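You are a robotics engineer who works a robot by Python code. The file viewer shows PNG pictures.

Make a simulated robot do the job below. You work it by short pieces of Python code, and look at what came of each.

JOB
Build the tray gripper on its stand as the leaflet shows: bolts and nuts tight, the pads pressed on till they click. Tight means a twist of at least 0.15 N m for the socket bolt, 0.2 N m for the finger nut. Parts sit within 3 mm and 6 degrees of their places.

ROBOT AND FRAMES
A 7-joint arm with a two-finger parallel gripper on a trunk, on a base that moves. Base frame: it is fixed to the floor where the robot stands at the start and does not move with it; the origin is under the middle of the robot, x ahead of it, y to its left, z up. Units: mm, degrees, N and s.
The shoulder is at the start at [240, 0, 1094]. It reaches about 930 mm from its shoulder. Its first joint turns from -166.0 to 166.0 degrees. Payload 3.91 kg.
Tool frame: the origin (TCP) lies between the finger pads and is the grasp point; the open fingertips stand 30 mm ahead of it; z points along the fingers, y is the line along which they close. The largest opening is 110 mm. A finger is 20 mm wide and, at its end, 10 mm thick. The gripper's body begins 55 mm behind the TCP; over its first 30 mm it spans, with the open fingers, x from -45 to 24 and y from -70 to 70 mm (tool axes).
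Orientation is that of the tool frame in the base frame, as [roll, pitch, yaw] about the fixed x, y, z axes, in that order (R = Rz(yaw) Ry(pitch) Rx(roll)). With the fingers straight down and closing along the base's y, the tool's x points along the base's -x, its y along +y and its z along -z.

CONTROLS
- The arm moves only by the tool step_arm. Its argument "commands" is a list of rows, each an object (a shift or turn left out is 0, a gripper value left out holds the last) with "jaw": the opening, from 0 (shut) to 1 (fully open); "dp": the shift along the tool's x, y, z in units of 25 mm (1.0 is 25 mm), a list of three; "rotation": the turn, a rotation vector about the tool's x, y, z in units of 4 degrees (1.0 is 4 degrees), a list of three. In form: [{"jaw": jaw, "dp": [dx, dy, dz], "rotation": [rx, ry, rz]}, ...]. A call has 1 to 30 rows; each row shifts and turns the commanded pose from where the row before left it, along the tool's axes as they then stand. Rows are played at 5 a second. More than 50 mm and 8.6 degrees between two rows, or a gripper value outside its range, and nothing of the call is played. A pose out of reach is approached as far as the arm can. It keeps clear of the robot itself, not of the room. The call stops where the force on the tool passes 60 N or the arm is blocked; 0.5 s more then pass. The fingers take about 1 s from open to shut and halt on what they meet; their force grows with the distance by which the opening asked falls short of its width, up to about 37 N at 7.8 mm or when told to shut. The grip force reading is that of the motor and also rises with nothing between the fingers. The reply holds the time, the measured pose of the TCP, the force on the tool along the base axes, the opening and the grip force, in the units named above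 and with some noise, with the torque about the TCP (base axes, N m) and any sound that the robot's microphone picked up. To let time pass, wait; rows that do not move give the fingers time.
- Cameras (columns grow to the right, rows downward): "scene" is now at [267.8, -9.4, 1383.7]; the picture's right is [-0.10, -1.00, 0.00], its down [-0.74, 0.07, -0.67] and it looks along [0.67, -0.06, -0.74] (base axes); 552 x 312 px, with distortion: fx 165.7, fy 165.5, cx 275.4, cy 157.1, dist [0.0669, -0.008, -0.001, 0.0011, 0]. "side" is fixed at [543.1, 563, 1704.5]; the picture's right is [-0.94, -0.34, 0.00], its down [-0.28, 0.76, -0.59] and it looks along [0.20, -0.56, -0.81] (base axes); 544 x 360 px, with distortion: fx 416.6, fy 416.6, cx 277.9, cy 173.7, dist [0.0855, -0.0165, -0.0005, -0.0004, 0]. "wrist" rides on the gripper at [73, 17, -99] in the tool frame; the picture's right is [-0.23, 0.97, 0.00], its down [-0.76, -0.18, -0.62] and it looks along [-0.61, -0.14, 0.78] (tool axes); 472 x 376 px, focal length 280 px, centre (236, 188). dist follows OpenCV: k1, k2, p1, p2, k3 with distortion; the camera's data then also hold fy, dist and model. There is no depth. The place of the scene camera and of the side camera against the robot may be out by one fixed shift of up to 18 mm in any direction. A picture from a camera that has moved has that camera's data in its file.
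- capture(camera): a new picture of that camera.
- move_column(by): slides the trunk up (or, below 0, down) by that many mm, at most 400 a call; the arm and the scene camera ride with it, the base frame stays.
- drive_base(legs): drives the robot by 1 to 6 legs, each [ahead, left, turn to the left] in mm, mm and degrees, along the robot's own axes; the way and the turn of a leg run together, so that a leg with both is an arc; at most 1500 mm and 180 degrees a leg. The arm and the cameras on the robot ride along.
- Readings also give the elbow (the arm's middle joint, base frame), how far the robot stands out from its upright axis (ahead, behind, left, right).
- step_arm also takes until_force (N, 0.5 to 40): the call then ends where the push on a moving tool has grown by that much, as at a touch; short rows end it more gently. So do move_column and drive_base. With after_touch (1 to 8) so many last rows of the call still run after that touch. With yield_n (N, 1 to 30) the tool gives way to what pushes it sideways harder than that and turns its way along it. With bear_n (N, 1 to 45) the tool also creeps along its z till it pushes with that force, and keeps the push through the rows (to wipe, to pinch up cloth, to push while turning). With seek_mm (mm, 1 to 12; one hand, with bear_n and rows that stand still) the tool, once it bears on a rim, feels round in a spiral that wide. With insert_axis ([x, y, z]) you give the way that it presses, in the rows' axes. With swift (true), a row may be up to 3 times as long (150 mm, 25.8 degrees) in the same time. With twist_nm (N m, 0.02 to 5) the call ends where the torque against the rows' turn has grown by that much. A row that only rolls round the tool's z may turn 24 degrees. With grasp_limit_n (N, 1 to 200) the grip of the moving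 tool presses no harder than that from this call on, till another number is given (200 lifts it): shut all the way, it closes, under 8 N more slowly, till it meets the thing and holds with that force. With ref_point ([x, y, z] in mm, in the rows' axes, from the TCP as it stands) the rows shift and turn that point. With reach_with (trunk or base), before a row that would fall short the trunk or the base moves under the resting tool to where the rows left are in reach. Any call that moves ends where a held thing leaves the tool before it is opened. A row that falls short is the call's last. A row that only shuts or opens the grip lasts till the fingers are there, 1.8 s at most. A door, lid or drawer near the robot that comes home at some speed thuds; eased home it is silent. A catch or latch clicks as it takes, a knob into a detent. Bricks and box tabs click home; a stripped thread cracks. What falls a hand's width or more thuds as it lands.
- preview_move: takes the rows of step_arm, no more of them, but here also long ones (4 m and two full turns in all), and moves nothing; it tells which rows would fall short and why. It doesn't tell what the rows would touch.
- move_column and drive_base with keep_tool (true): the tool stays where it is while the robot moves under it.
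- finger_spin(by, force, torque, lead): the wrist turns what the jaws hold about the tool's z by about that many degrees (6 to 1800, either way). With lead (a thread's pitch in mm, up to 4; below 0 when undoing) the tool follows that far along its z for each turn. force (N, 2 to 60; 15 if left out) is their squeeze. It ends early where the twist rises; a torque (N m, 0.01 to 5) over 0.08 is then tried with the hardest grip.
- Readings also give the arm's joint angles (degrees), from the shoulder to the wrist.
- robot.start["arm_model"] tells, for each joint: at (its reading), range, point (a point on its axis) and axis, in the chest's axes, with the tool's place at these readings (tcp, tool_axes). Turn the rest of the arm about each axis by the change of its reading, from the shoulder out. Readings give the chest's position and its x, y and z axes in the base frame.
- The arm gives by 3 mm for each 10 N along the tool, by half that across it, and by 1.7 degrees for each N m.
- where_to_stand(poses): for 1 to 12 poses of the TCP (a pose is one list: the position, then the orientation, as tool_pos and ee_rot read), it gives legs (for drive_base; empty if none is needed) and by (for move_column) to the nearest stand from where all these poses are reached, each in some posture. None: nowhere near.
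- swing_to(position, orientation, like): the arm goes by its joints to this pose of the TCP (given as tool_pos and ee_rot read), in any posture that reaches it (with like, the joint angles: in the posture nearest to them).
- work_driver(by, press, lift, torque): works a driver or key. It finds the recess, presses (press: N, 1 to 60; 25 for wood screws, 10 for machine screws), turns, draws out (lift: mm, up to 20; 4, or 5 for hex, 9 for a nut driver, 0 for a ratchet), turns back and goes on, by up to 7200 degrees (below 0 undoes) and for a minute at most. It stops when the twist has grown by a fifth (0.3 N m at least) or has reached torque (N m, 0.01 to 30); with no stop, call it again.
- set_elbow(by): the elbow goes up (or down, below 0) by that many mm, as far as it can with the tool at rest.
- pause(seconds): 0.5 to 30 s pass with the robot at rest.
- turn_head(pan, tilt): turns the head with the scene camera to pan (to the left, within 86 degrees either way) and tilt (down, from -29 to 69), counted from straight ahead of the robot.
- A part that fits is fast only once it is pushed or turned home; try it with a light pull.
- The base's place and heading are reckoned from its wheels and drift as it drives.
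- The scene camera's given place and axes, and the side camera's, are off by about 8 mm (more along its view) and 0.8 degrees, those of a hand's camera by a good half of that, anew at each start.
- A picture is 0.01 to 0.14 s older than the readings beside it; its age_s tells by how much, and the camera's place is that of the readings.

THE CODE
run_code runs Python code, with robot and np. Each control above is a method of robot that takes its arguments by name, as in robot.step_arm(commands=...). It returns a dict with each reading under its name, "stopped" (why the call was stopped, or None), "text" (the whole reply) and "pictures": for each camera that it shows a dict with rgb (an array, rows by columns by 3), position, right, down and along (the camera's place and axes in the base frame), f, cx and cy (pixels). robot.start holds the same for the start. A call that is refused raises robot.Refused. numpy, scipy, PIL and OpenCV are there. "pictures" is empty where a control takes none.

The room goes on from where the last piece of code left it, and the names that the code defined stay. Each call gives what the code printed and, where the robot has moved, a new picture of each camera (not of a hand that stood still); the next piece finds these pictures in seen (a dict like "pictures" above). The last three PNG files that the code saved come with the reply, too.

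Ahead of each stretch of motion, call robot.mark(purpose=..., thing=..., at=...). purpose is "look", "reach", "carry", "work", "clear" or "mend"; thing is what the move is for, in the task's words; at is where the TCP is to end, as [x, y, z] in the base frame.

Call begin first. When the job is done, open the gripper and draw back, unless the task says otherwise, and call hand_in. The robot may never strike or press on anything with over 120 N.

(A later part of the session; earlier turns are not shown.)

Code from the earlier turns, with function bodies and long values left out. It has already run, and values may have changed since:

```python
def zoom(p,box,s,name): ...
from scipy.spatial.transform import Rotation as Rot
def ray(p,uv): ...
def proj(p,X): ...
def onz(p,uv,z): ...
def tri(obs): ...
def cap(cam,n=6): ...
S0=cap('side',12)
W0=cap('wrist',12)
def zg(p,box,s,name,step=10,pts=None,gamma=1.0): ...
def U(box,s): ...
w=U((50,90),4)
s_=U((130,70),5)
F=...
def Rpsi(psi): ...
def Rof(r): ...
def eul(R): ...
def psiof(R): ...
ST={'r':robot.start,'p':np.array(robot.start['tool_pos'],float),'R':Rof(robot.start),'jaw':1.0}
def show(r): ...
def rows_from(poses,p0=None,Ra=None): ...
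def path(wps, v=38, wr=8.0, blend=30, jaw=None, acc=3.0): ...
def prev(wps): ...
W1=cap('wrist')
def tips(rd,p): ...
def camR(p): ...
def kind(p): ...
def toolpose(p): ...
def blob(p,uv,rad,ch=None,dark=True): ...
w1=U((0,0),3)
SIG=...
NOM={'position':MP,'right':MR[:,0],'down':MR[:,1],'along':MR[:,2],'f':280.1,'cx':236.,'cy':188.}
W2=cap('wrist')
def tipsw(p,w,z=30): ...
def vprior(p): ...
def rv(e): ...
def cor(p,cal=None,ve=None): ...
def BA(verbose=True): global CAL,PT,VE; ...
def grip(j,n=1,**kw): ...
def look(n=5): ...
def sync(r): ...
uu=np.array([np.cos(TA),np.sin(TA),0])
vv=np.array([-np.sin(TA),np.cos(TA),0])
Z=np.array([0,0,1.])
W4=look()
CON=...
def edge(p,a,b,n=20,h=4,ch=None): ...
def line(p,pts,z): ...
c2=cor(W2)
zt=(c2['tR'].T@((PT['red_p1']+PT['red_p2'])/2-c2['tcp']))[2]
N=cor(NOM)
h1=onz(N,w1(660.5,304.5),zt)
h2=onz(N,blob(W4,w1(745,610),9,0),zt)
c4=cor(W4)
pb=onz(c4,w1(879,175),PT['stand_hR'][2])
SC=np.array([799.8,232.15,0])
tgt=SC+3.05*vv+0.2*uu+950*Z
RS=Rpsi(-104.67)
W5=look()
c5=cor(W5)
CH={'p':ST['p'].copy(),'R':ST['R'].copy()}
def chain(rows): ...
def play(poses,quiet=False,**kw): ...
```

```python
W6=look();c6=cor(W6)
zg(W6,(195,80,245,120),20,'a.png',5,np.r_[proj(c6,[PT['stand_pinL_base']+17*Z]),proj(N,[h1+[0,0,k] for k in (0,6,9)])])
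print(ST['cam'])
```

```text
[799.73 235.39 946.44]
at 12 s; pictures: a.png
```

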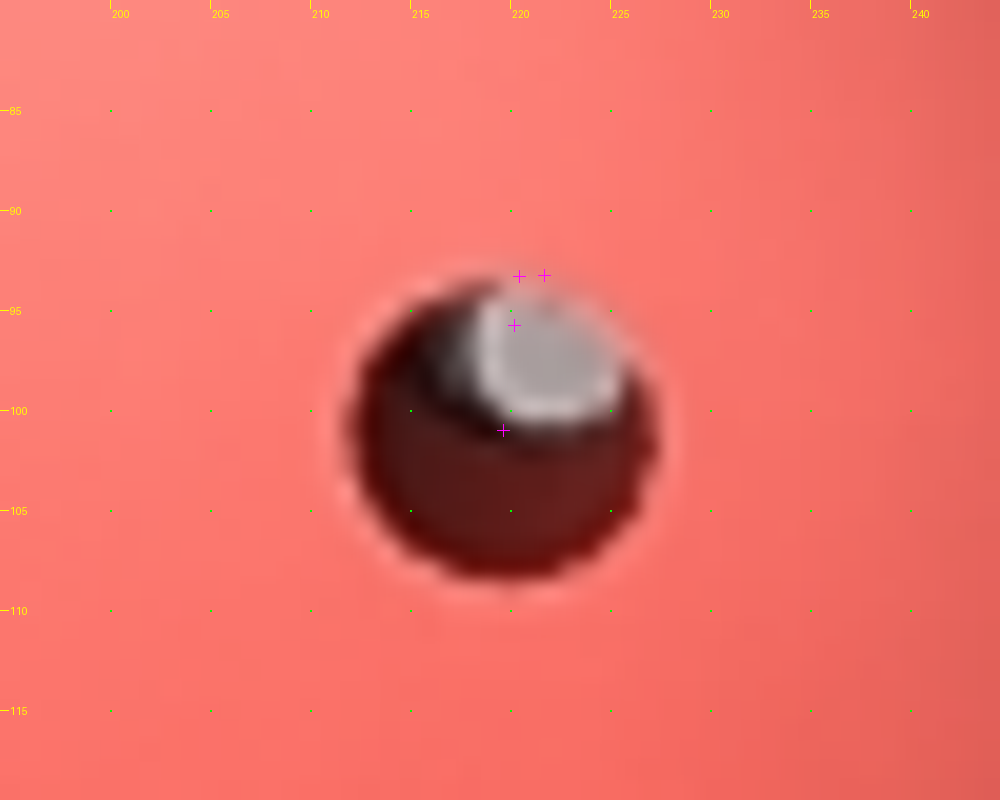

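```python
def lin(pts,step,jaw=None,R=None):
    R=ST['R'] if R is None else R;p=ST['p'];out=[]
    for q in pts:
        q=np.array(q,float);n=max(1,int(np.ceil(np.linalg.norm(q-p)/step)))
        out+=[(p+(q-p)*(i+1)/n,R,jaw) for i in range(n)];p=q
    return out
p=ST['p']+0.7*uu-0.5*vv
r=play(lin([p-0.5*Z,p-23*Z],2.0),until_force=6)
W7=look();S7=cap('side');C7=cap('scene')
zg(W7,(150,60,320,240),6,'a.png',10);zg(S7,(170,190,290,310),8,'b.png');zg(C7,(160,110,250,180),10,'c.png')
```

```text
t 15.0 pos [799.4, 235.4, 929.1] rot [179.8, -0.1, 75.4] psi -104.6 F [0.1, 0.1, 0.7] T [0.08, -0.07, -0.03] w 49.0 g 36.2 stopped stopped in row 13: the force on the tool changed by as much as was asked; the commanded pose now lies on the row's line, as far along as the tool got
  j [15.5, 99.7, -96.0, 76.9, -79.4, 86.3, -14.8] elbow [592.0, -58.9, 1152.5] chest [139.8, 0.6, 1093.3]
  > joints allow a turn about the tool's z of: [190.0, -150.0]
  > stopped in row 13: the force on the tool changed by as much as was asked; the commanded pose now lies on the row's line, as far along as the tool got
  pose [799.41 235.63 929.76] err [-1.36  1.3   4.99] [-0.16 -0.31  0.01] vs chain [-1.92  1.31  5.76] [ 0.03 -0.24  0.01]
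at 15 s; pictures: scene, wrist, side, a.png, b.png, c.png
```

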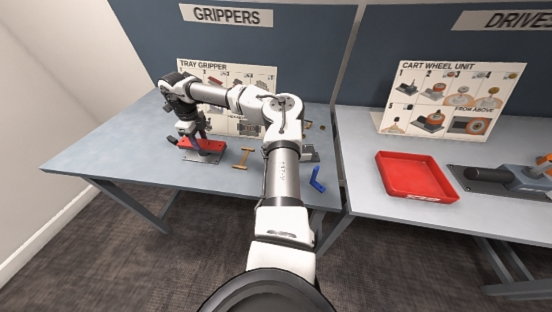

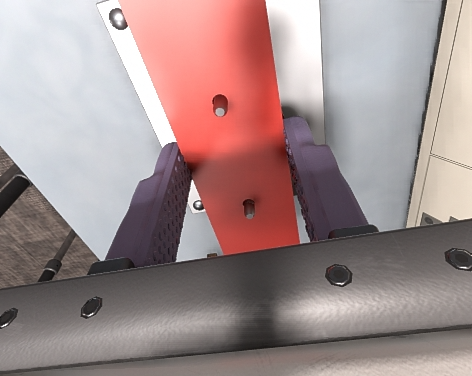

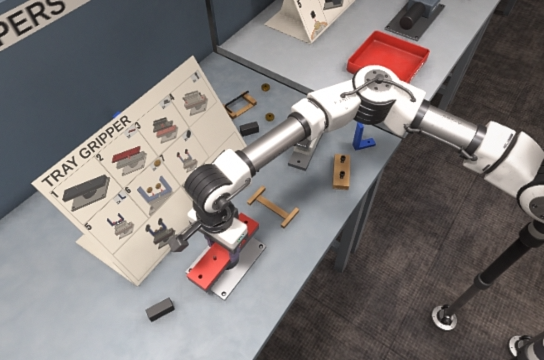

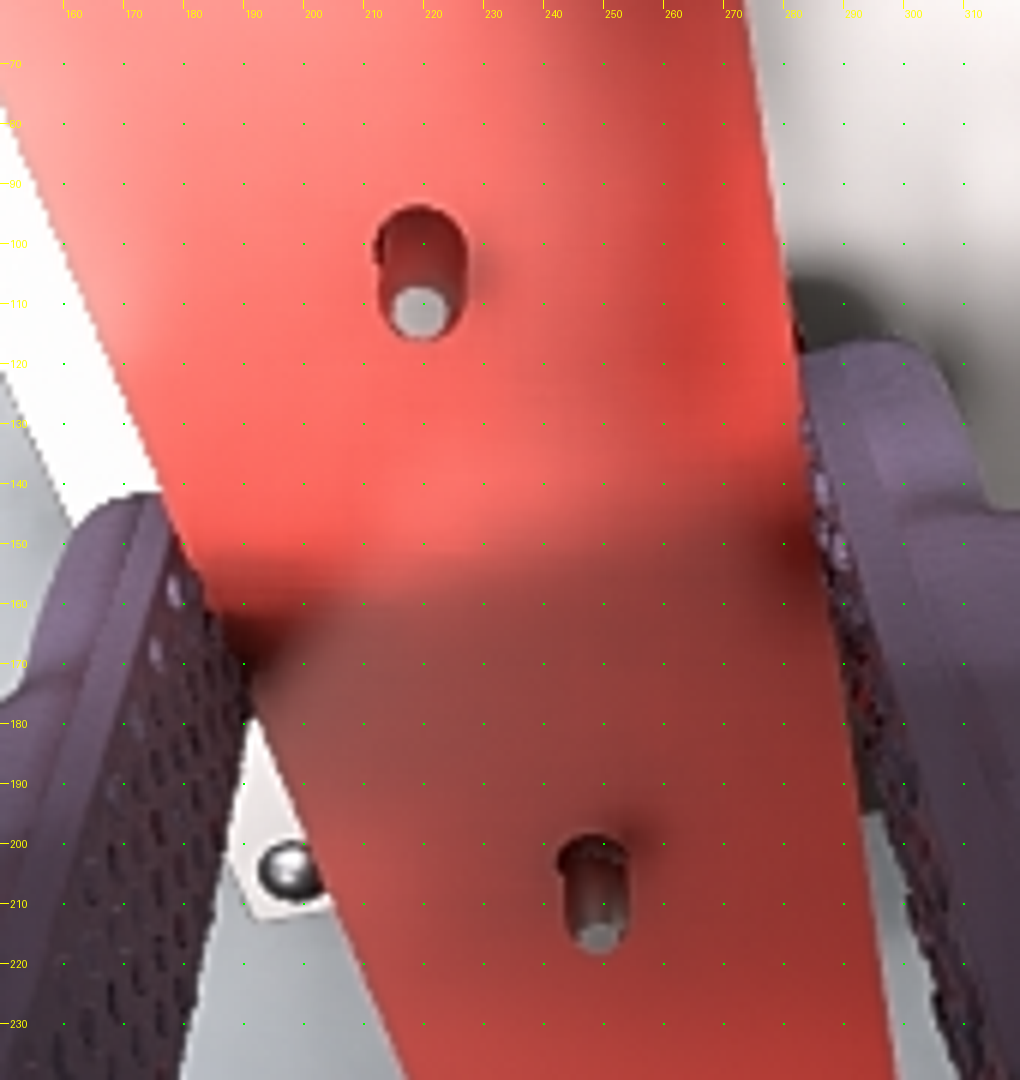

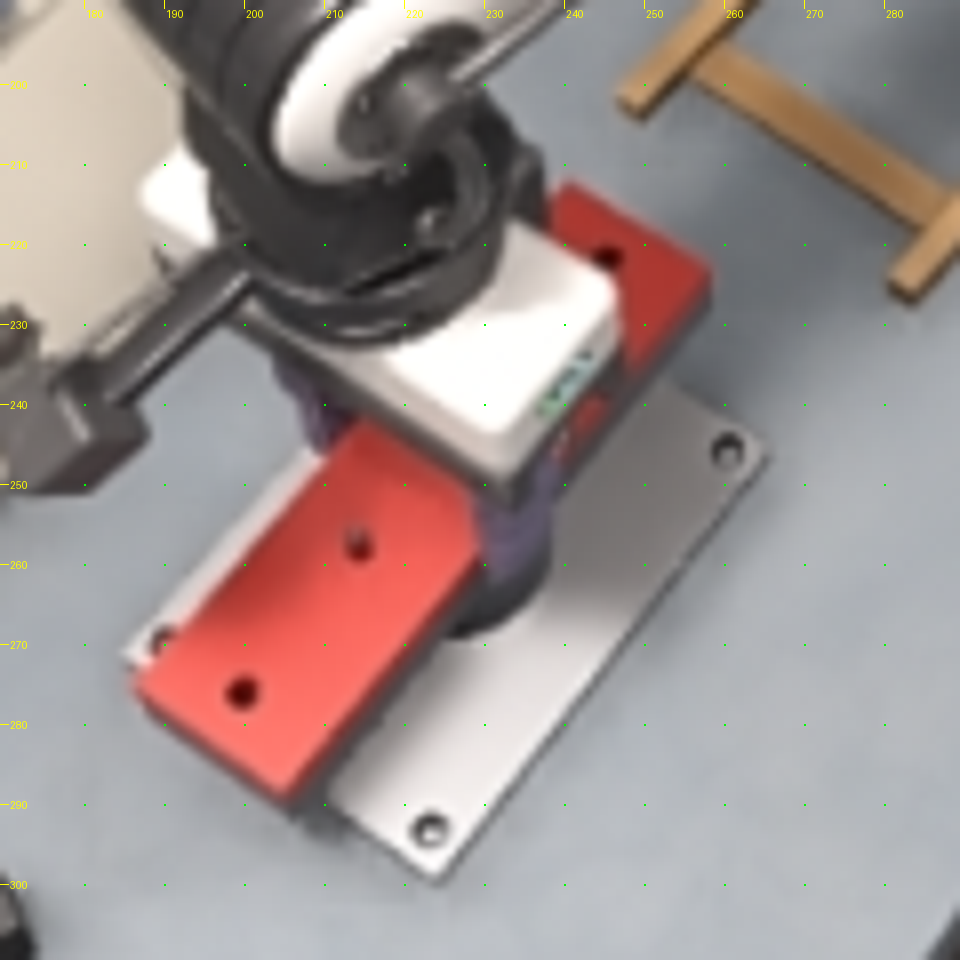

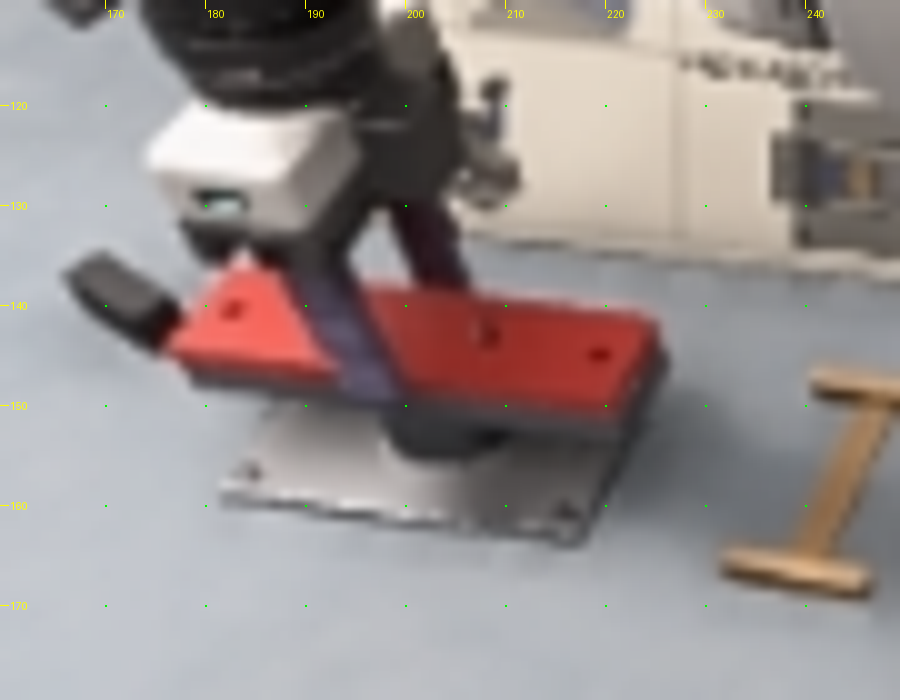

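```python
F['stand_footR'].append((W7,U((150,60),6)(292,871)));SIG['stand_footR']=1
PIN_TCP=ST['p'].copy()
BC=np.array([733.2,-153.5,0]);tgt=BC+985*Z
robot.mark(purpose='clear',thing='red plate',at=(ST['p']+40*Z).tolist())
r=grip(0.64)
CH={'p':ST['p'].copy(),'R':ST['R'].copy()}
robot.mark(purpose='reach',thing='gripper body',at=(BC+902*Z).tolist())
p=ST['p']
r=play(path([(p+60*Z,ST['R']),(BC+[5,40,1005],Rpsi(-93)),(tgt,Rpsi(-91.8))],v=36,blend=30))
W8=look();S8=cap('side');C8=cap('scene');c8=cor(W8)
zg(W8,None,3,'a.png',20,proj(c8,[PT[k] for k in ['body_h','stud1top','stud2top','nut1','nut2','fing_h','fing_top','bolt2','pad1']]))
zg(S8,(170,190,290,310),8,'b.png');zg(C8,(160,50,290,180),8,'c.png')
```

```text
t 15.7 pos [799.6, 235.4, 929.1] rot [-179.8, 0.0, 75.4] psi -104.6 F [0.6, 0.0, 0.3] T [0.01, 0.0, -0.05] w 70.2 g 0.0 stopped None
  j [15.4, 99.6, -95.9, 76.4, -79.0, 86.6, -15.2] elbow [592.4, -61.5, 1150.8] chest [139.8, 0.6, 1093.3]
  > mean force: [-0.08, 0.1, 0.11]
  > joints allow a turn about the tool's z of: [190.0, -150.0]
t 19.2 pos [731.6, -153.5, 984.0] rot [179.7, -0.2, 87.7] psi -92.3 F [0.5, -0.3, -0.3] T [0.0, -0.01, 0.02] w 70.2 g 0.1 stopped None
  j [67.9, 101.7, -86.1, 98.8, -77.8, 91.6, -56.2] elbow [404.2, -310.9, 1170.5] chest [139.8, 0.6, 1093.3]
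  > joints allow a turn about the tool's z of: [230.0, -110.0]
  pose [ 731.44 -153.56  984.61] err [-1.76 -0.06 -0.39] [ 0.16 -0.31 -0.53] vs chain [-1.76 -0.06 -0.39] [ 0.16 -0.31 -0.53]
at 19 s; pictures: scene, wrist, side, a.png, b.png, c.png
```

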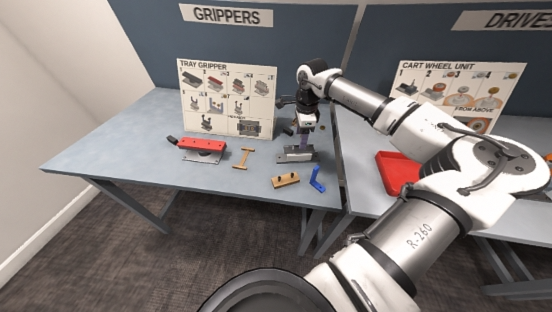

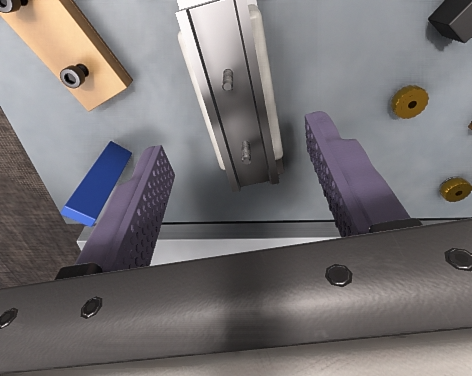

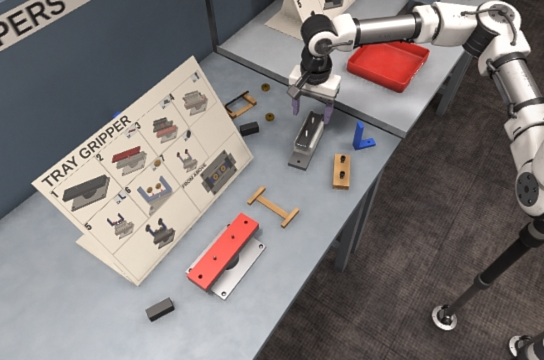

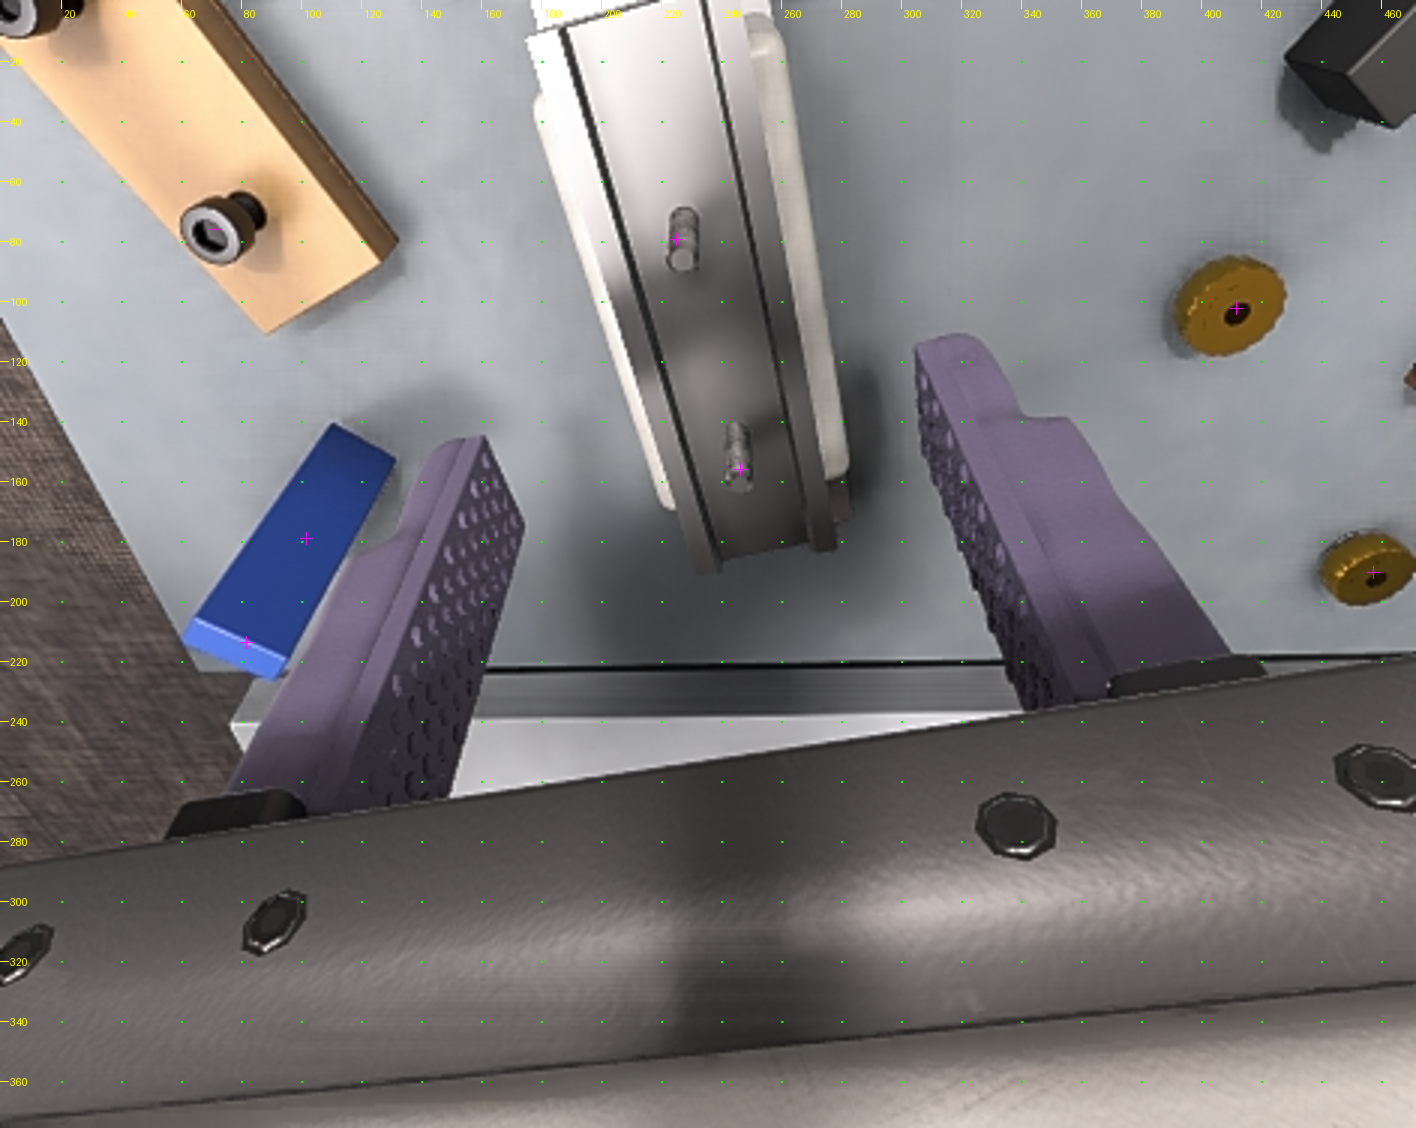

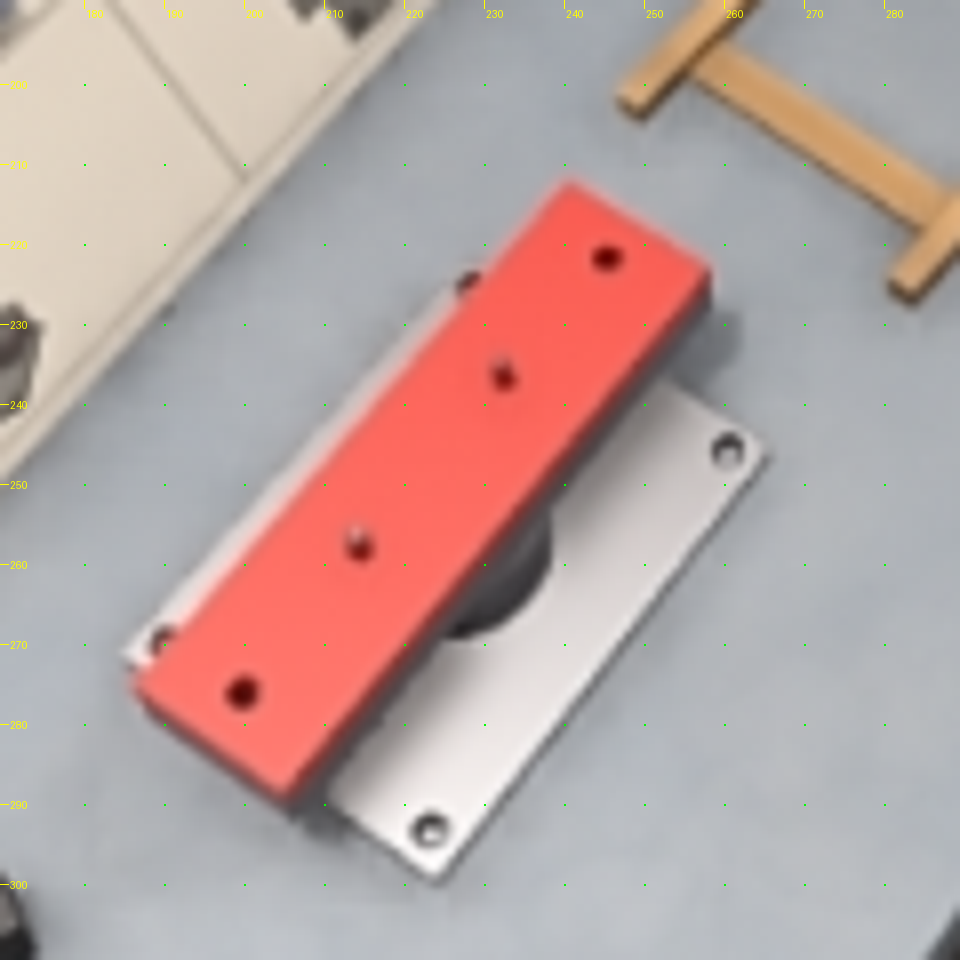

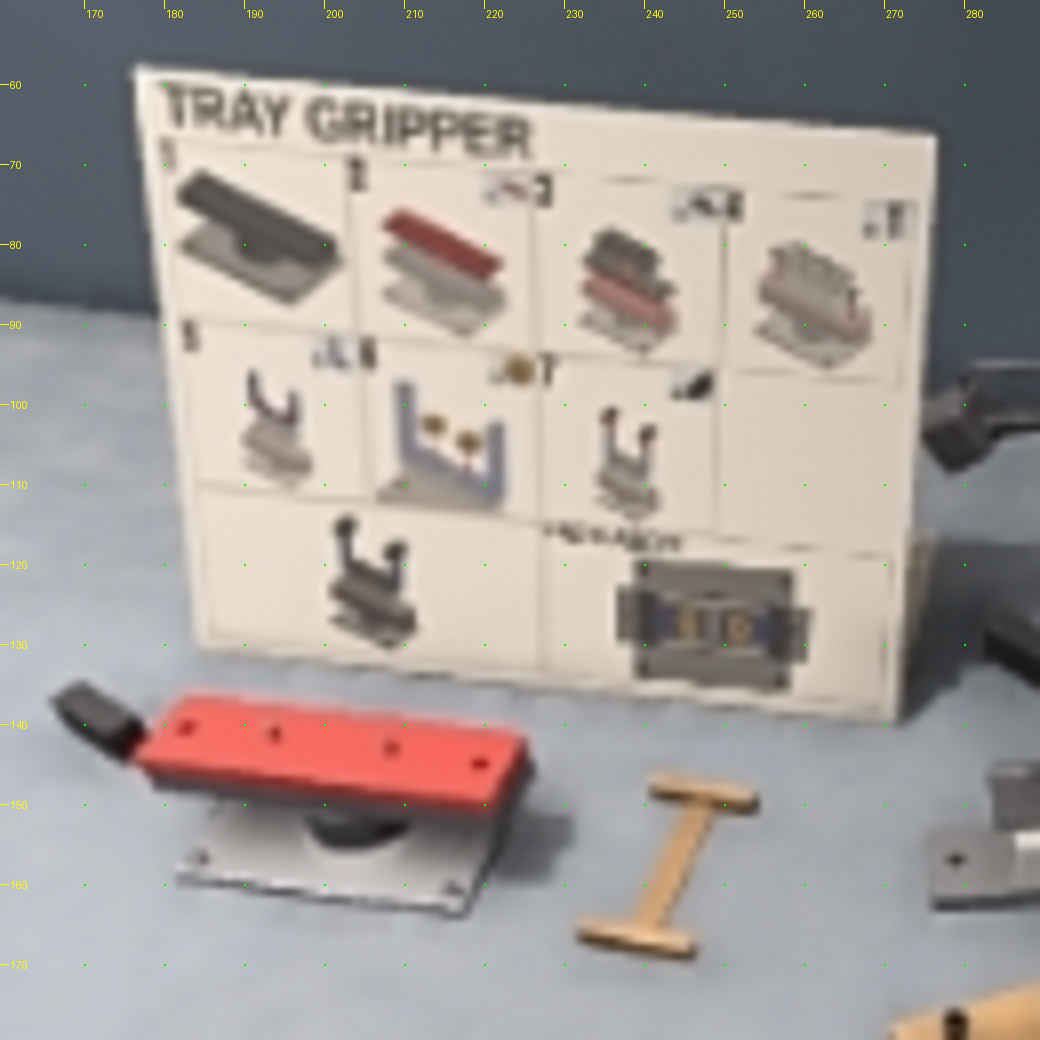

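```python
F['stud1top'].append((W8,w1(682,257)));F['stud2top'].append((W8,w1(739,480)))
F['nut1'].append((W8,w1(1237,312)));F['nut2'].append((W8,w1(1377,578)));F['bolt2'].append((W8,w1(211,235)));F['fing_top'].append((W8,w1(234,648)))
F['wood_c1']=[(W8,w1(268,335)),(W0,w(319,204)),(S0,s_(1102,423))]
F['wood_c2']=[(W8,w1(382,262)),(W0,w(385,285)),(S0,s_(1023,419))]
for k in ['stud1top','stud2top','nut1','nut2','bolt2','fing_top','wood_c1','wood_c2']: SIG[k]=0.7
CON+=[(('stud1top','stud2top','nut1','nut2','bolt1','bolt2'),lambda a,b,c,d,e,f:np.r_[a[2]-b[2],c[2]-d[2],e[2]-f[2]]/0.2)]
BA()
c8=cor(W8)
for z in (905,908,911):
    print(z,onz(c8,w1(684,219),z),onz(c8,w1(737,431),z))
for z in (912,915):
  print(line(c8,edge(W8,w1(566,40),w1(680,430),h=1.5),z),line(c8,edge(W8,w1(708,10),w1(785,420),h=1.5),z))
  print([onz(c8,w1(*q),z) for q in [(526,38),(700,576),(838,549)]])
```

```text
{'wrist': array([ 0.45, -2.44,  6.68, -0.29,  0.09,  0.12]), 'side': array([-5.59, -2.17, -8.84,  0.15, -0.47,  0.09]), 'scene': array([-0.9 ,  2.64, 11.54, -0.11,  0.79, -0.3 ])} 23.58443435673701 [0.43 0.42 0.51 0.15 0.13 0.13]
 view [-1.2  -0.57  0.36 -0.03 -0.07  0.11] [-0.33 -0.28  0.2   0.04 -0.06  0.09]
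 view [ 0.05 -0.31 -0.64  0.    0.01  0.07] [-0.01 -0.23 -0.66  0.01  0.02  0.06]
 view [ 0.29  0.47 -0.79  0.07 -0.01  0.01] [ 0.16  0.06 -0.61  0.03  0.    0.02]
 view [ 0.41 -0.03  0.89 -0.02 -0.07  0.07] [ 0.35 -0.09  0.89 -0.02 -0.07  0.06]
red_h1 [679.   93.1 867.9] [0.1, 0.2, 0.1]
red_p1 [722.9  79.  867.9] [0.2, 0.1, 0.1, 0.2, 0.2]
red_p2 [779.8  60.8 867.9] [0.1, 0.1, 0.2, 0.3, 0.2]
red_h2 [823.9  46.6 867.9] [0.3, 0.0, 0.1]
stand_hR [780.9 158.5 897.8] [0.1, 0.1, 0.1, 0.0]
stand_hL [818.8 305.9 897.8] [0.0, 0.1]
stand_pinR_base [792.4 203.2 897.8] [0.1, 0.2, 0.1]
stand_footR [738.  180.2 856.8] [0.5, 0.5, 0.7, 0.5]
body_h [735.5 -78.4 859.3] [0.1, 0.0, 0.0, 0.1, 0.1]
stud1top [ 733.6 -130.8  926.7] [1.3, 0.4, 0.5, 0.2, 0.4]
stud2top [ 732.  -178.9  926.7] [0.7, 0.1, 0.2, 0.3]
fing_h [ 580.5 -209.1  855.9] [0.0, 0.1, 0.1]
fing_top [ 609.7 -185.9  936.8] [0.1, 0.5, 0.3, 0.2]
bolt1 [617.4 -62.6 882.9] [0.1, 0.4, 0.4]
bolt2 [ 628.3 -111.8  882.9] [0.1, 0.2, 0.4, 0.0]
nut1 [ 864.4 -205.   861.4] [0.2, 0.1, 0.3, 0.1]
nut2 [ 920.1 -315.7  861.4] [0.1, 0.1, 0.0]
pad1 [ 898.7 -138.1  872.6] [0.1, 0.1]
pad2 [877.9 380.7 871.1] [0.1, 0.2]
keybend [ 992.8 -192.   869.1] [0.1, 0.3]
keyend [ 957.4 -272.7  866. ] [0.1, 0.1]
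leaf_BR [854.6 -57.7 850.9] [0.5, 0.7, 0.2, 0.1]
red_c1 [829.3  18.7 867.9] [0.1, 0.2, 0.0]
red_c2 [844.3  66.4 867.9] [0.2, 0.0, 0.1]
stand_c1 [753.5 151.1 897.8] [0.7, 0.5, 0.3, 0.2]
stand_c2 [801.3 139.2 897.8] [0.3, 0.3, 0.0, 0.0]
stand_pinL_base [807.3 261.1 897.8] [0.2, 0.7, 0.2]
body_c1 [710.4 -61.7 859.7] [0.4, 1.2, 0.7]
body_c1b [711.  -63.5 847.7] [0.1, 0.1, 0.1]
stand_footBR [828.7 153.8 852.4] [0.2, 0.7]
wood_c1 [ 614.9 -140.9  864. ] [0.1, 0.5, 0.6]
wood_c2 [ 654.  -131.4  864.9] [0.2, 0.4, 0.1]
[array([ 0.5, -0.5]), array([1.1, 1.1]), array([-1. ,  0.1]), array([0. , 0.6]), array([ 0.2, -0.3]), array([0.7, 0.2]), array([ 0.2, -0.2]), array([-0.6,  0.3])]
905 [ 733.64 -130.83  905.  ] [ 732.07 -179.64  905.  ]
908 [ 733.93 -130.01  908.  ] [ 732.39 -177.97  908.  ]
911 [ 734.23 -129.19  911.  ] [ 732.71 -176.3   911.  ]
(array([ 722.3 , -130.59,  912.  ]), np.float64(-92.12050568330696), np.float64(0.06910094022246151)) (array([ 745.88, -133.46,  912.  ]), np.float64(-92.50240034715243), np.float64(0.22840205349256343))
[array([717.1 , -93.87, 912.  ]), array([ 713.5 , -213.72,  912.  ]), array([ 748.8 , -214.66,  912.  ])]
(array([ 722.81, -129.74,  915.  ]), np.float64(-92.12050568330696), np.float64(0.06784712499466944)) (array([ 745.96, -132.56,  915.  ]), np.float64(-92.50240034715243), np.float64(0.22425776874322007))
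[array([717.71, -93.69, 915.  ]), array([ 714.17, -211.36,  915.  ]), array([ 748.83, -212.29,  915.  ])]
at 19 s; pictures: none, as the robot has not moved
```

```python
BC=np.array([732.9,-154.5,0]);tgt=BC+902*Z
r=play(path([(tgt+45*Z,Rpsi(-92)),(tgt,Rpsi(-92))],v=20,blend=15,jaw=0.58))
W9=look();c9=cor(W9)
zg(W9,None,3,'a.png',20,proj(c9,[PT[k] for k in ['body_h','stud1top','stud2top','nut1','nut2','bolt2']]))
```

```text
t 21.1 pos [733.9, -153.8, 901.0] rot [-179.7, 0.4, 88.2] psi -91.8 F [-0.8, -0.8, 0.4] T [-0.04, 0.0, -0.01] w 63.8 g 0.0 stopped None
  j [67.0, 96.1, -93.4, 99.9, -84.6, 86.0, -55.7] elbow [411.2, -316.0, 1132.1] chest [139.8, 0.6, 1093.3]
  > joints allow a turn about the tool's z of: [230.0, -110.0]
  pose [ 734.51 -153.32  900.64] err [ 1.61  1.18 -1.36] [-0.32  0.27  0.15] vs chain [ 0.29  1.34 -1.74] [-0.16 -0.04 -0.37]
at 21 s; pictures: scene, wrist, side, a.png
```

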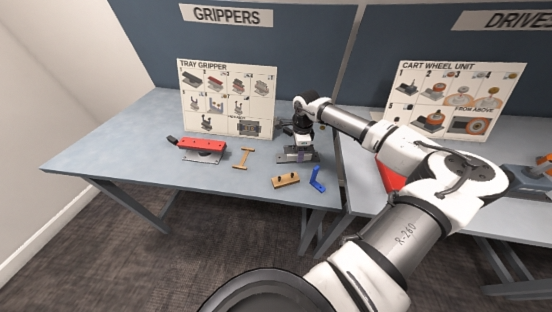

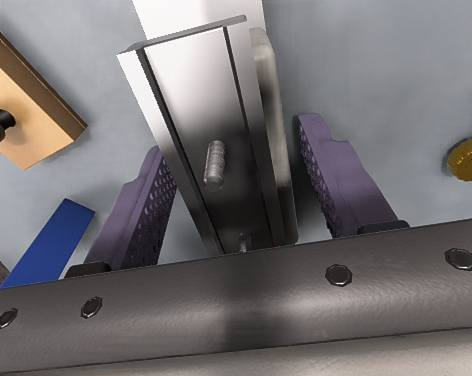

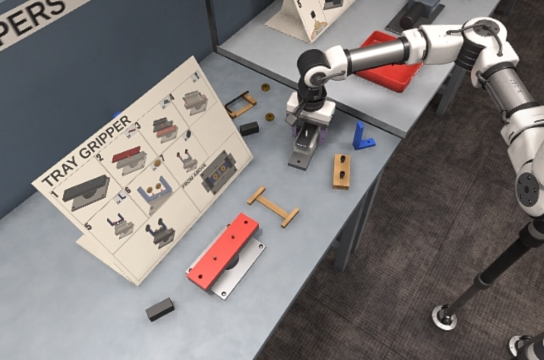

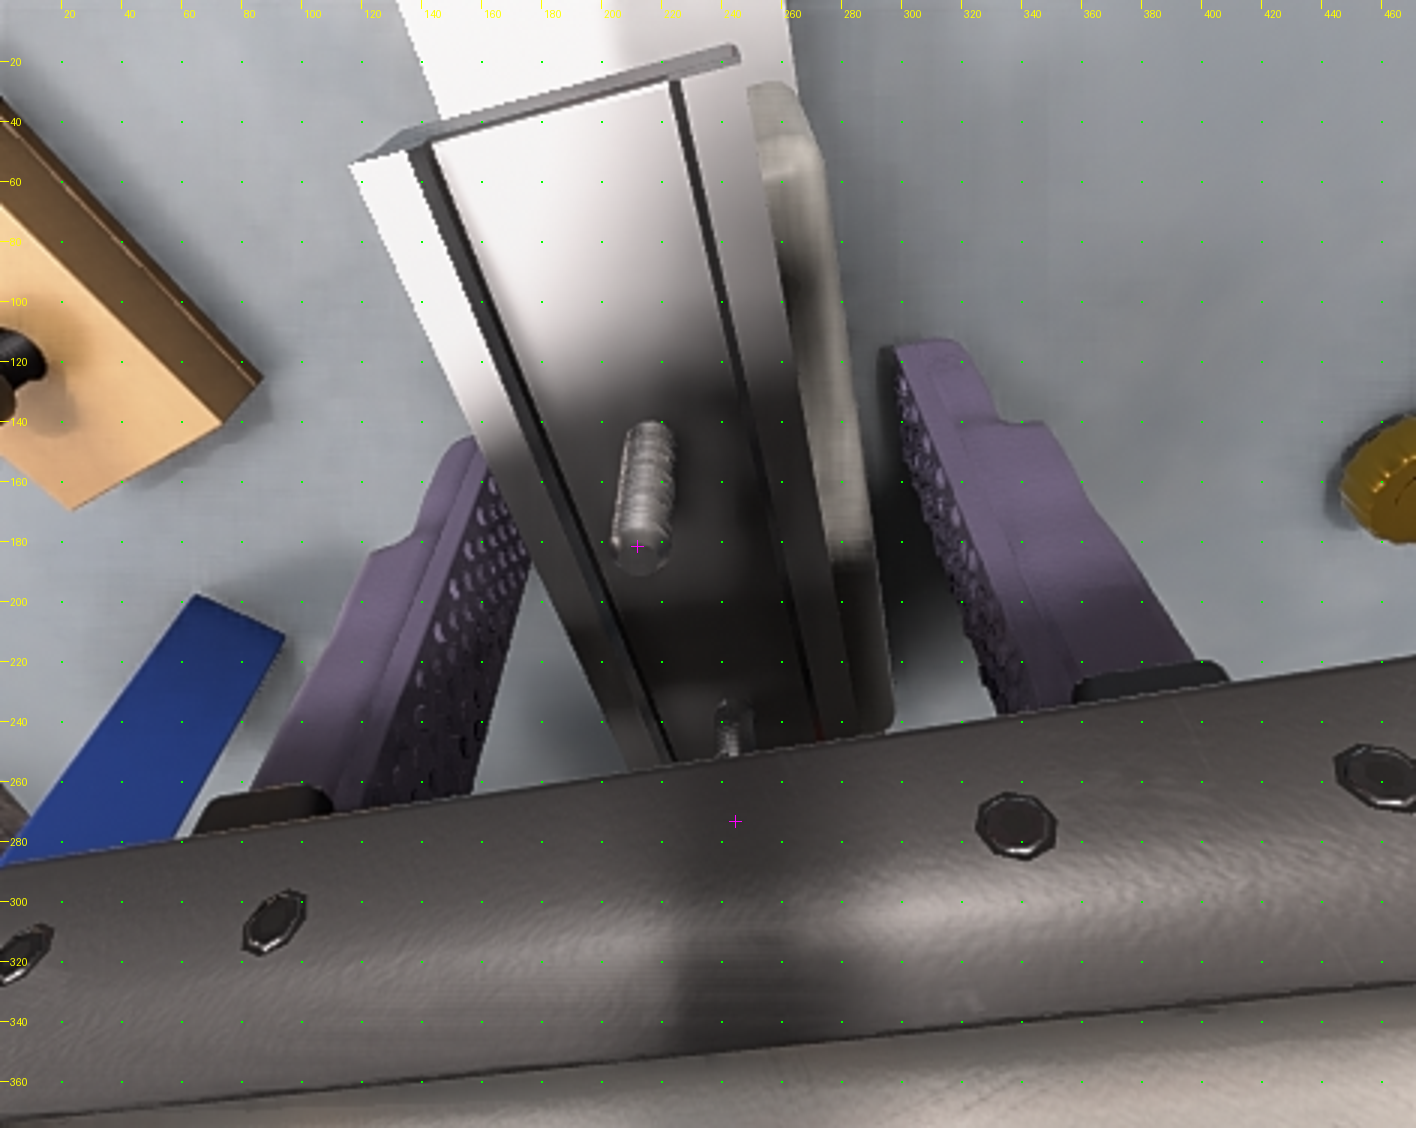

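```python
F['stud1top'].append((W9,w1(640,551)));F['wood_c1'].append((W9,w1(72,511)));F['wood_c2'].append((W9,w1(222,424)))
F['rail_c1']=[(W9,w1(348,166)),(W8,w1(526,38))];SIG['rail_c1']=.6
F['rail_f1']=[(W9,w1(432,148)),(W8,w1(568,29))];SIG['rail_f1']=.6
F['stud1base']=[(W9,w1(649,441)),(W8,w1(684,220))];SIG['stud1base']=.8
F['fing_b1']=[(W9,w1(196,594)),(W8,w1(333,422))];F['fing_b2']=[(W9,w1(287,637)),(W8,w1(397,460))]
SIG['fing_b1']=SIG['fing_b2']=.6
BA(['stud','rail','body','fing','wood'])
r=grip(0)
W10=look();zg(W10,(100,0,340,270),5,'a.png',10)
zg(W1,(0,120,140,270),8,'b.png',10)
```

```text
{'wrist': array([ 0.45, -2.52,  6.66, -0.33,  0.09,  0.1 ]), 'side': array([-5.68, -2.07, -8.97,  0.16, -0.47,  0.08]), 'scene': array([-0.8 ,  2.52, 11.55, -0.11,  0.78, -0.32])} 24.16695268840302 [0.4  0.39 0.5  0.14 0.12 0.13]
 view [ 0.05 -0.31 -0.64  0.    0.01  0.07] [-0.01 -0.23 -0.66  0.01  0.02  0.06]
 view [ 0.32  0.44 -0.72  0.07 -0.   -0.  ] [ 0.16  0.06 -0.61  0.03  0.    0.02]
 view [-0.66 -0.42  0.22 -0.08  0.04  0.06] [-0.61 -0.48  0.36 -0.07  0.05  0.05]
 view [ 0.41 -0.04  0.89 -0.02 -0.07  0.07] [ 0.35 -0.09  0.89 -0.02 -0.07  0.06]
body_h [735.5 -78.5 859.5] [0.1, 0.0, 0.1, 0.1, 0.1]
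stud1top [ 733.8 -131.   926.9] [1.3, 0.5, 0.5, 0.1, 0.3, 0.2]
stud2top [ 732.  -178.9  926.9] [0.7, 0.1, 0.2, 0.3]
fing_h [ 580.6 -209.1  856.1] [0.0, 0.1, 0.1]
fing_top [ 609.8 -185.9  937. ] [0.1, 0.6, 0.3, 0.2]
body_c1 [710.5 -61.8 859.8] [0.4, 1.2, 0.7]
body_c1b [711.1 -63.6 847.8] [0.1, 0.1, 0.1]
wood_c1 [ 614.9 -140.8  864.3] [0.3, 0.4, 0.6, 0.2]
wood_c2 [ 654.  -131.4  865.2] [0.2, 0.4, 0.2, 0.1]
rail_c1 [716.7 -93.9 910.1] [0.1, 0.2]
rail_f1 [723.5 -95.  906.6] [0.1, 0.1]
stud1base [ 733.6 -130.7  906.2] [0.1, 0.1]
fing_b1 [ 606.9 -175.6  847. ] [0.0, 0.0]
fing_b2 [ 619.  -193.4  846.6] [0.1, 0.1]
t 22.3 pos [733.8, -153.8, 900.7] rot [-179.7, 0.4, 88.2] psi -91.8 F [-0.1, -0.3, 0.7] T [-0.04, 0.12, 0.0] w 49.9 g 37.1 stopped None
  j [67.0, 96.1, -93.4, 99.9, -84.7, 85.9, -55.7] elbow [411.2, -316.0, 1132.1] chest [139.8, 0.6, 1093.3]
  > mean force: [-0.34, 0.1, 0.16]
  > joints allow a turn about the tool's z of: [230.0, -110.0]
at 22 s; pictures: scene, wrist, side, a.png, b.png
```

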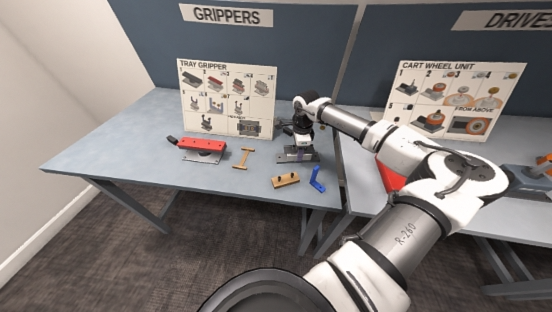

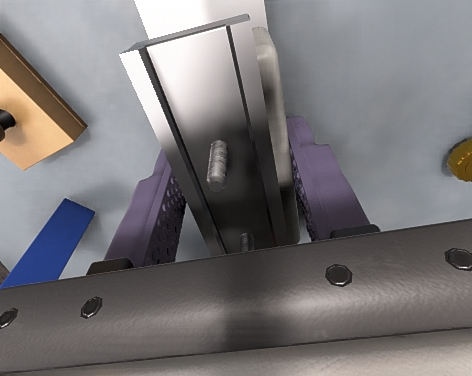

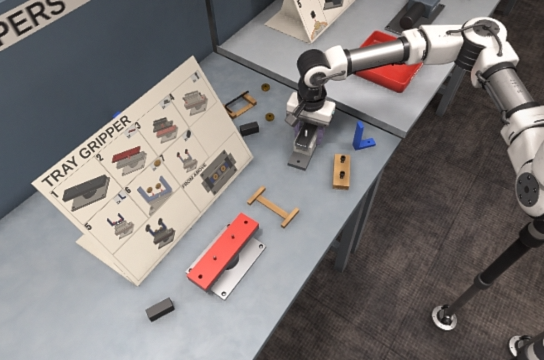

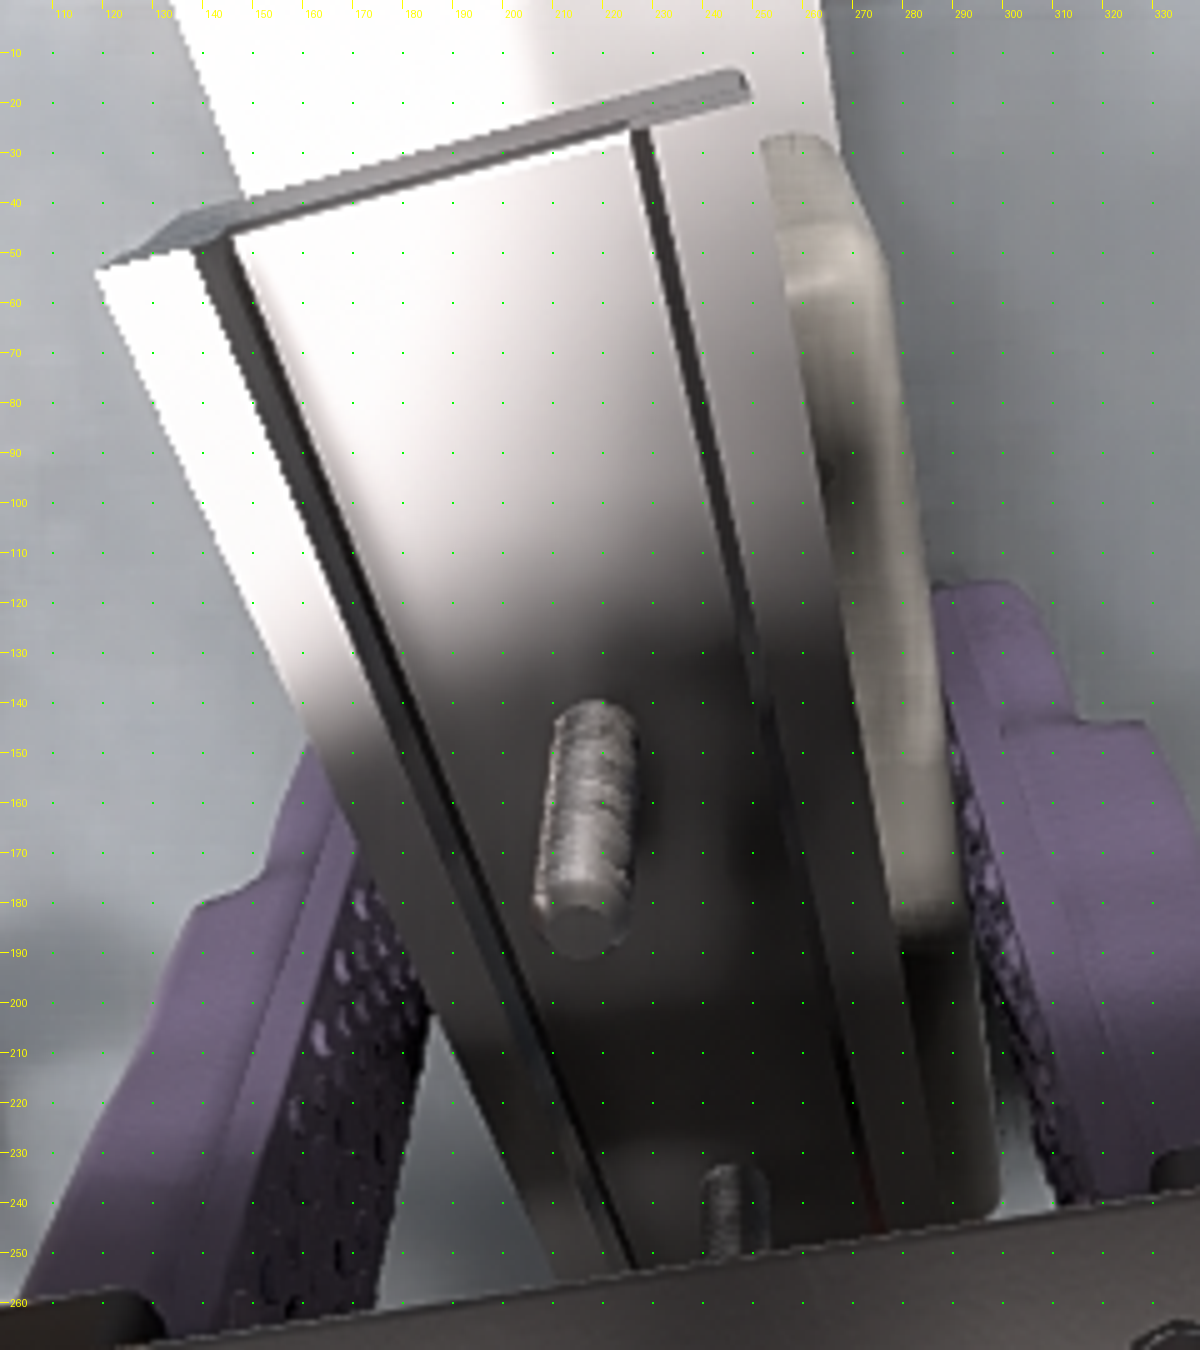

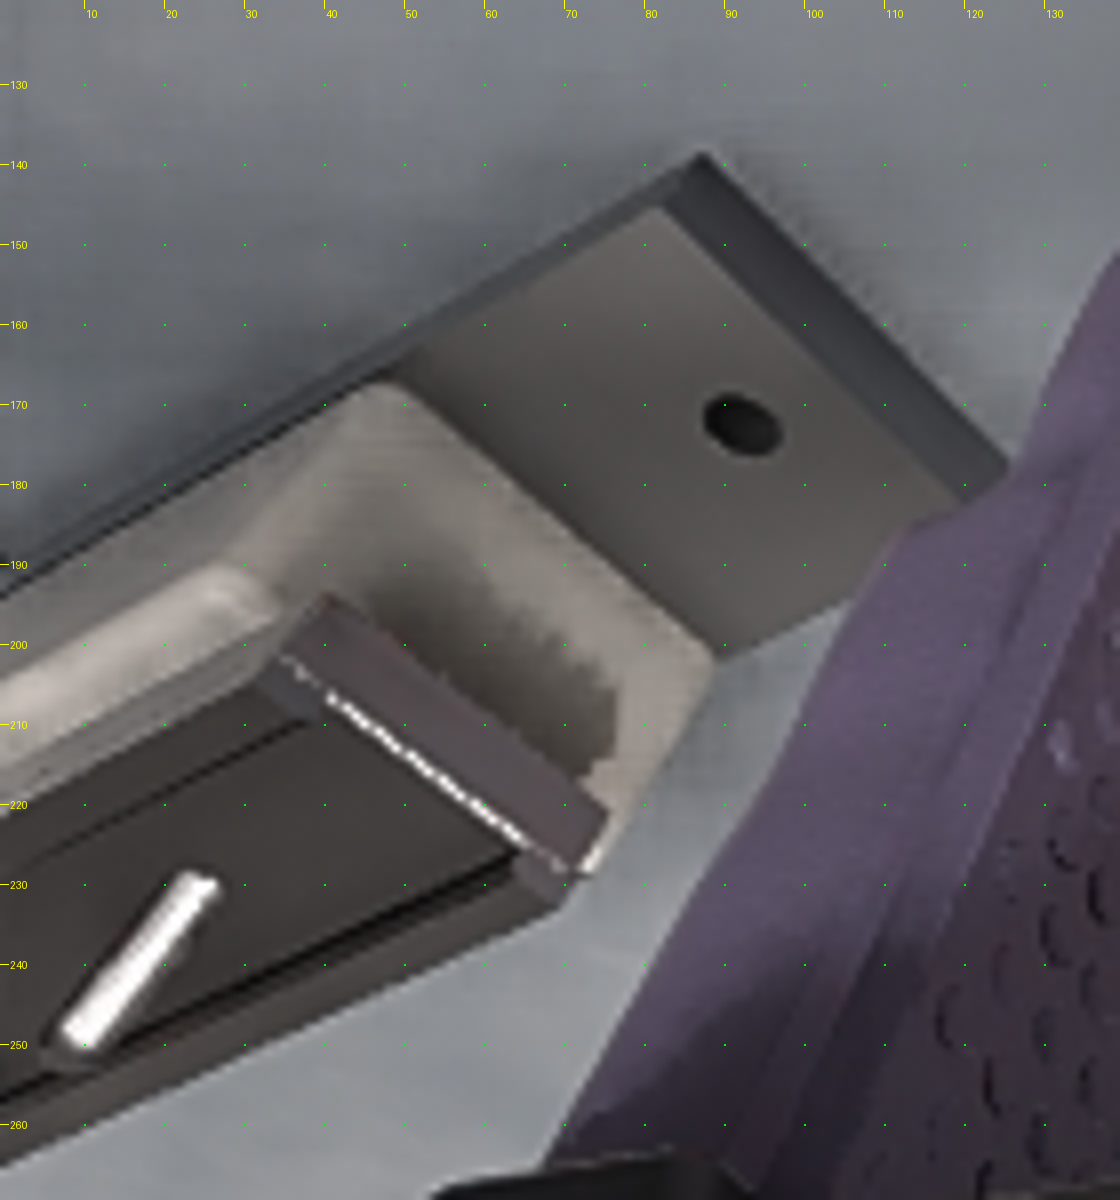

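```python
N=cor(NOM);a=U((100,0),5);c9=cor(W9)
zs=(c9['tR'].T@(PT['stud1top']-c9['tcp']))[2];zb=(c9['tR'].T@(PT['stud1base']-c9['tcp']))[2];zr=(c9['tR'].T@(PT['rail_c1']-c9['tcp']))[2]
print(c9['tR'].T@(PT['stud1top']-c9['tcp']),c9['tR'].T@(PT['body_h']-c9['tcp']))
print(onz(N,a(580,928),zs),onz(N,a(595,738),zb),onz(N,a(95,270),zr),onz(N,a(752,98),zr))
print(line(N,edge(W10,a(105,295),a(290,690),h=2),zr),line(N,edge(W10,a(653,150),a(745,580),h=1.2),zr))
b=U((0,120),8);c1_=cor(W1);print('block base',onz(c1_,b(420,398),859.5),onz(c1_,b(700,642),859.5),'hole',onz(c1_,b(703,412),859.5),onz(c1_,b(783,438),859.5))
# filter for the commanded pose
KP=np.diag([1,1,1,.25**2,.25**2,.25**2])/2
def skew(d): return np.array([[0,-d[2],d[1]],[d[2],0,-d[0]],[-d[1],d[0],0]])
def kf_move(d):
    global KP
    A=np.eye(6);A[:3,3:]=-skew(d)*np.pi/180;KP=A@KP@A.T+np.diag([.02,.02,.02,1e-4,1e-4,1e-4])
def kf_upd(scale=1):
    global KP
    y=np.r_[ST['p']-CH['p'],np.degrees(Rot.from_matrix(ST['R']@CH['R'].T).as_rotvec())]
    K=KP@np.linalg.inv(KP+scale*np.diag([1.2,1.2,1.2,.07,.07,.07]));x=K@y;KP=(np.eye(6)-K)@KP
    CH['p']=CH['p']+x[:3];CH['R']=rv(x[3:])@CH['R']
def kf_reset():
    global KP
    CH['p']=ST['p'].copy();CH['R']=ST['R'].copy();KP=np.diag([1.2,1.2,1.2,.07,.07,.07])
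kf_upd()
def play(poses,quiet=False,**kw):
    global KP
    r=None;rows=rows_from(poses);p0=CH['p'].copy()
    for i in range(0,len(poses),30):
        r=robot.step_arm(commands=rows[i:i+30],**kw);chain(rows[i:i+30])
        if r['stopped']: break
    sync(r);kf_move(CH['p']-p0)
    if not quiet:
        show(r);print('  pose',ST['p'],'err',ST['p']-poses[-1][0],np.degrees(Rot.from_matrix(ST['R']@poses[-1][1].T).as_rotvec()),'vs chain',ST['p']-CH['p'],np.degrees(Rot.from_matrix(ST['R']@CH['R'].T).as_rotvec()))
    if r['stopped'] or any(k in kw for k in ('bear_n','yield_n','reach_with')): kf_reset()
    else: kf_upd()
    return r
def go(wps,kw={},**k):
    ST['p']=CH['p'].copy();ST['R']=CH['R'].copy()
    return play(path(wps,**k),**kw)
ps=psiof(ST['R'])
tgt=SC+0.8*vv+977*Z;RB=Rpsi(-104.4)
robot.mark(purpose='carry',thing='gripper body',at=(SC+957*Z).tolist())
p=CH['p']
r=go([(p+50*Z,CH['R']),(p+[5,40,100],Rpsi(-93)),(SC-35*vv+1003*Z,Rpsi(-104)),(tgt+15*Z,RB),(tgt,RB)],v=30,blend=25,acc=4)
W11=look();S11=cap('side');C11=cap('scene');c11=cor(W11)
zg(W11,None,3,'a.png',20,proj(c11,[PT[k] for k in PT if k.startswith('stand')]))
zg(W11,(100,0,340,270),5,'b.png',10)
```

```text
[ 22.1   -1.52 -26.5 ] [74.99 -1.16 40.61]
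[ 21.13  -0.92 -26.5 ] [22.03 -0.73 -5.86] [ 58.8  -18.77  -9.88] [58.67 17.75 -9.88]
(array([ 45.62, -18.89,  -9.88]), np.float64(179.9369834131228), np.float64(0.062015076988031506)) (array([46.05, 12.31, -9.88]), np.float64(-179.5567422295263), np.float64(0.03559795096634496))
block base [ 714.34 -106.9   859.5 ] [ 755.77 -108.92  859.5 ] hole [731.93 -80.92 859.5 ] [739.11 -75.93 859.5 ]
t 27.3 pos [801.1, 231.5, 977.9] rot [-179.8, -0.2, 75.4] psi -104.6 F [0.0, -0.2, -5.7] T [-0.01, -0.02, 0.0] w 49.9 g 37.1 stopped None
  j [15.8, 103.5, -93.7, 75.5, -75.8, 89.7, -16.1] elbow [589.4, -59.4, 1177.3] chest [140.7, -1.6, 1094.3]
  > joints allow a turn about the tool's z of: [190.0, -150.0]
  pose [801.37 231.62 977.26] err [ 1.37 -1.31  0.26] [ 0.23  0.13 -0.28] vs chain [ 1.37 -1.31  0.26] [ 0.23  0.13 -0.28]
at 27 s; pictures: scene, wrist, side, a.png, b.png
```

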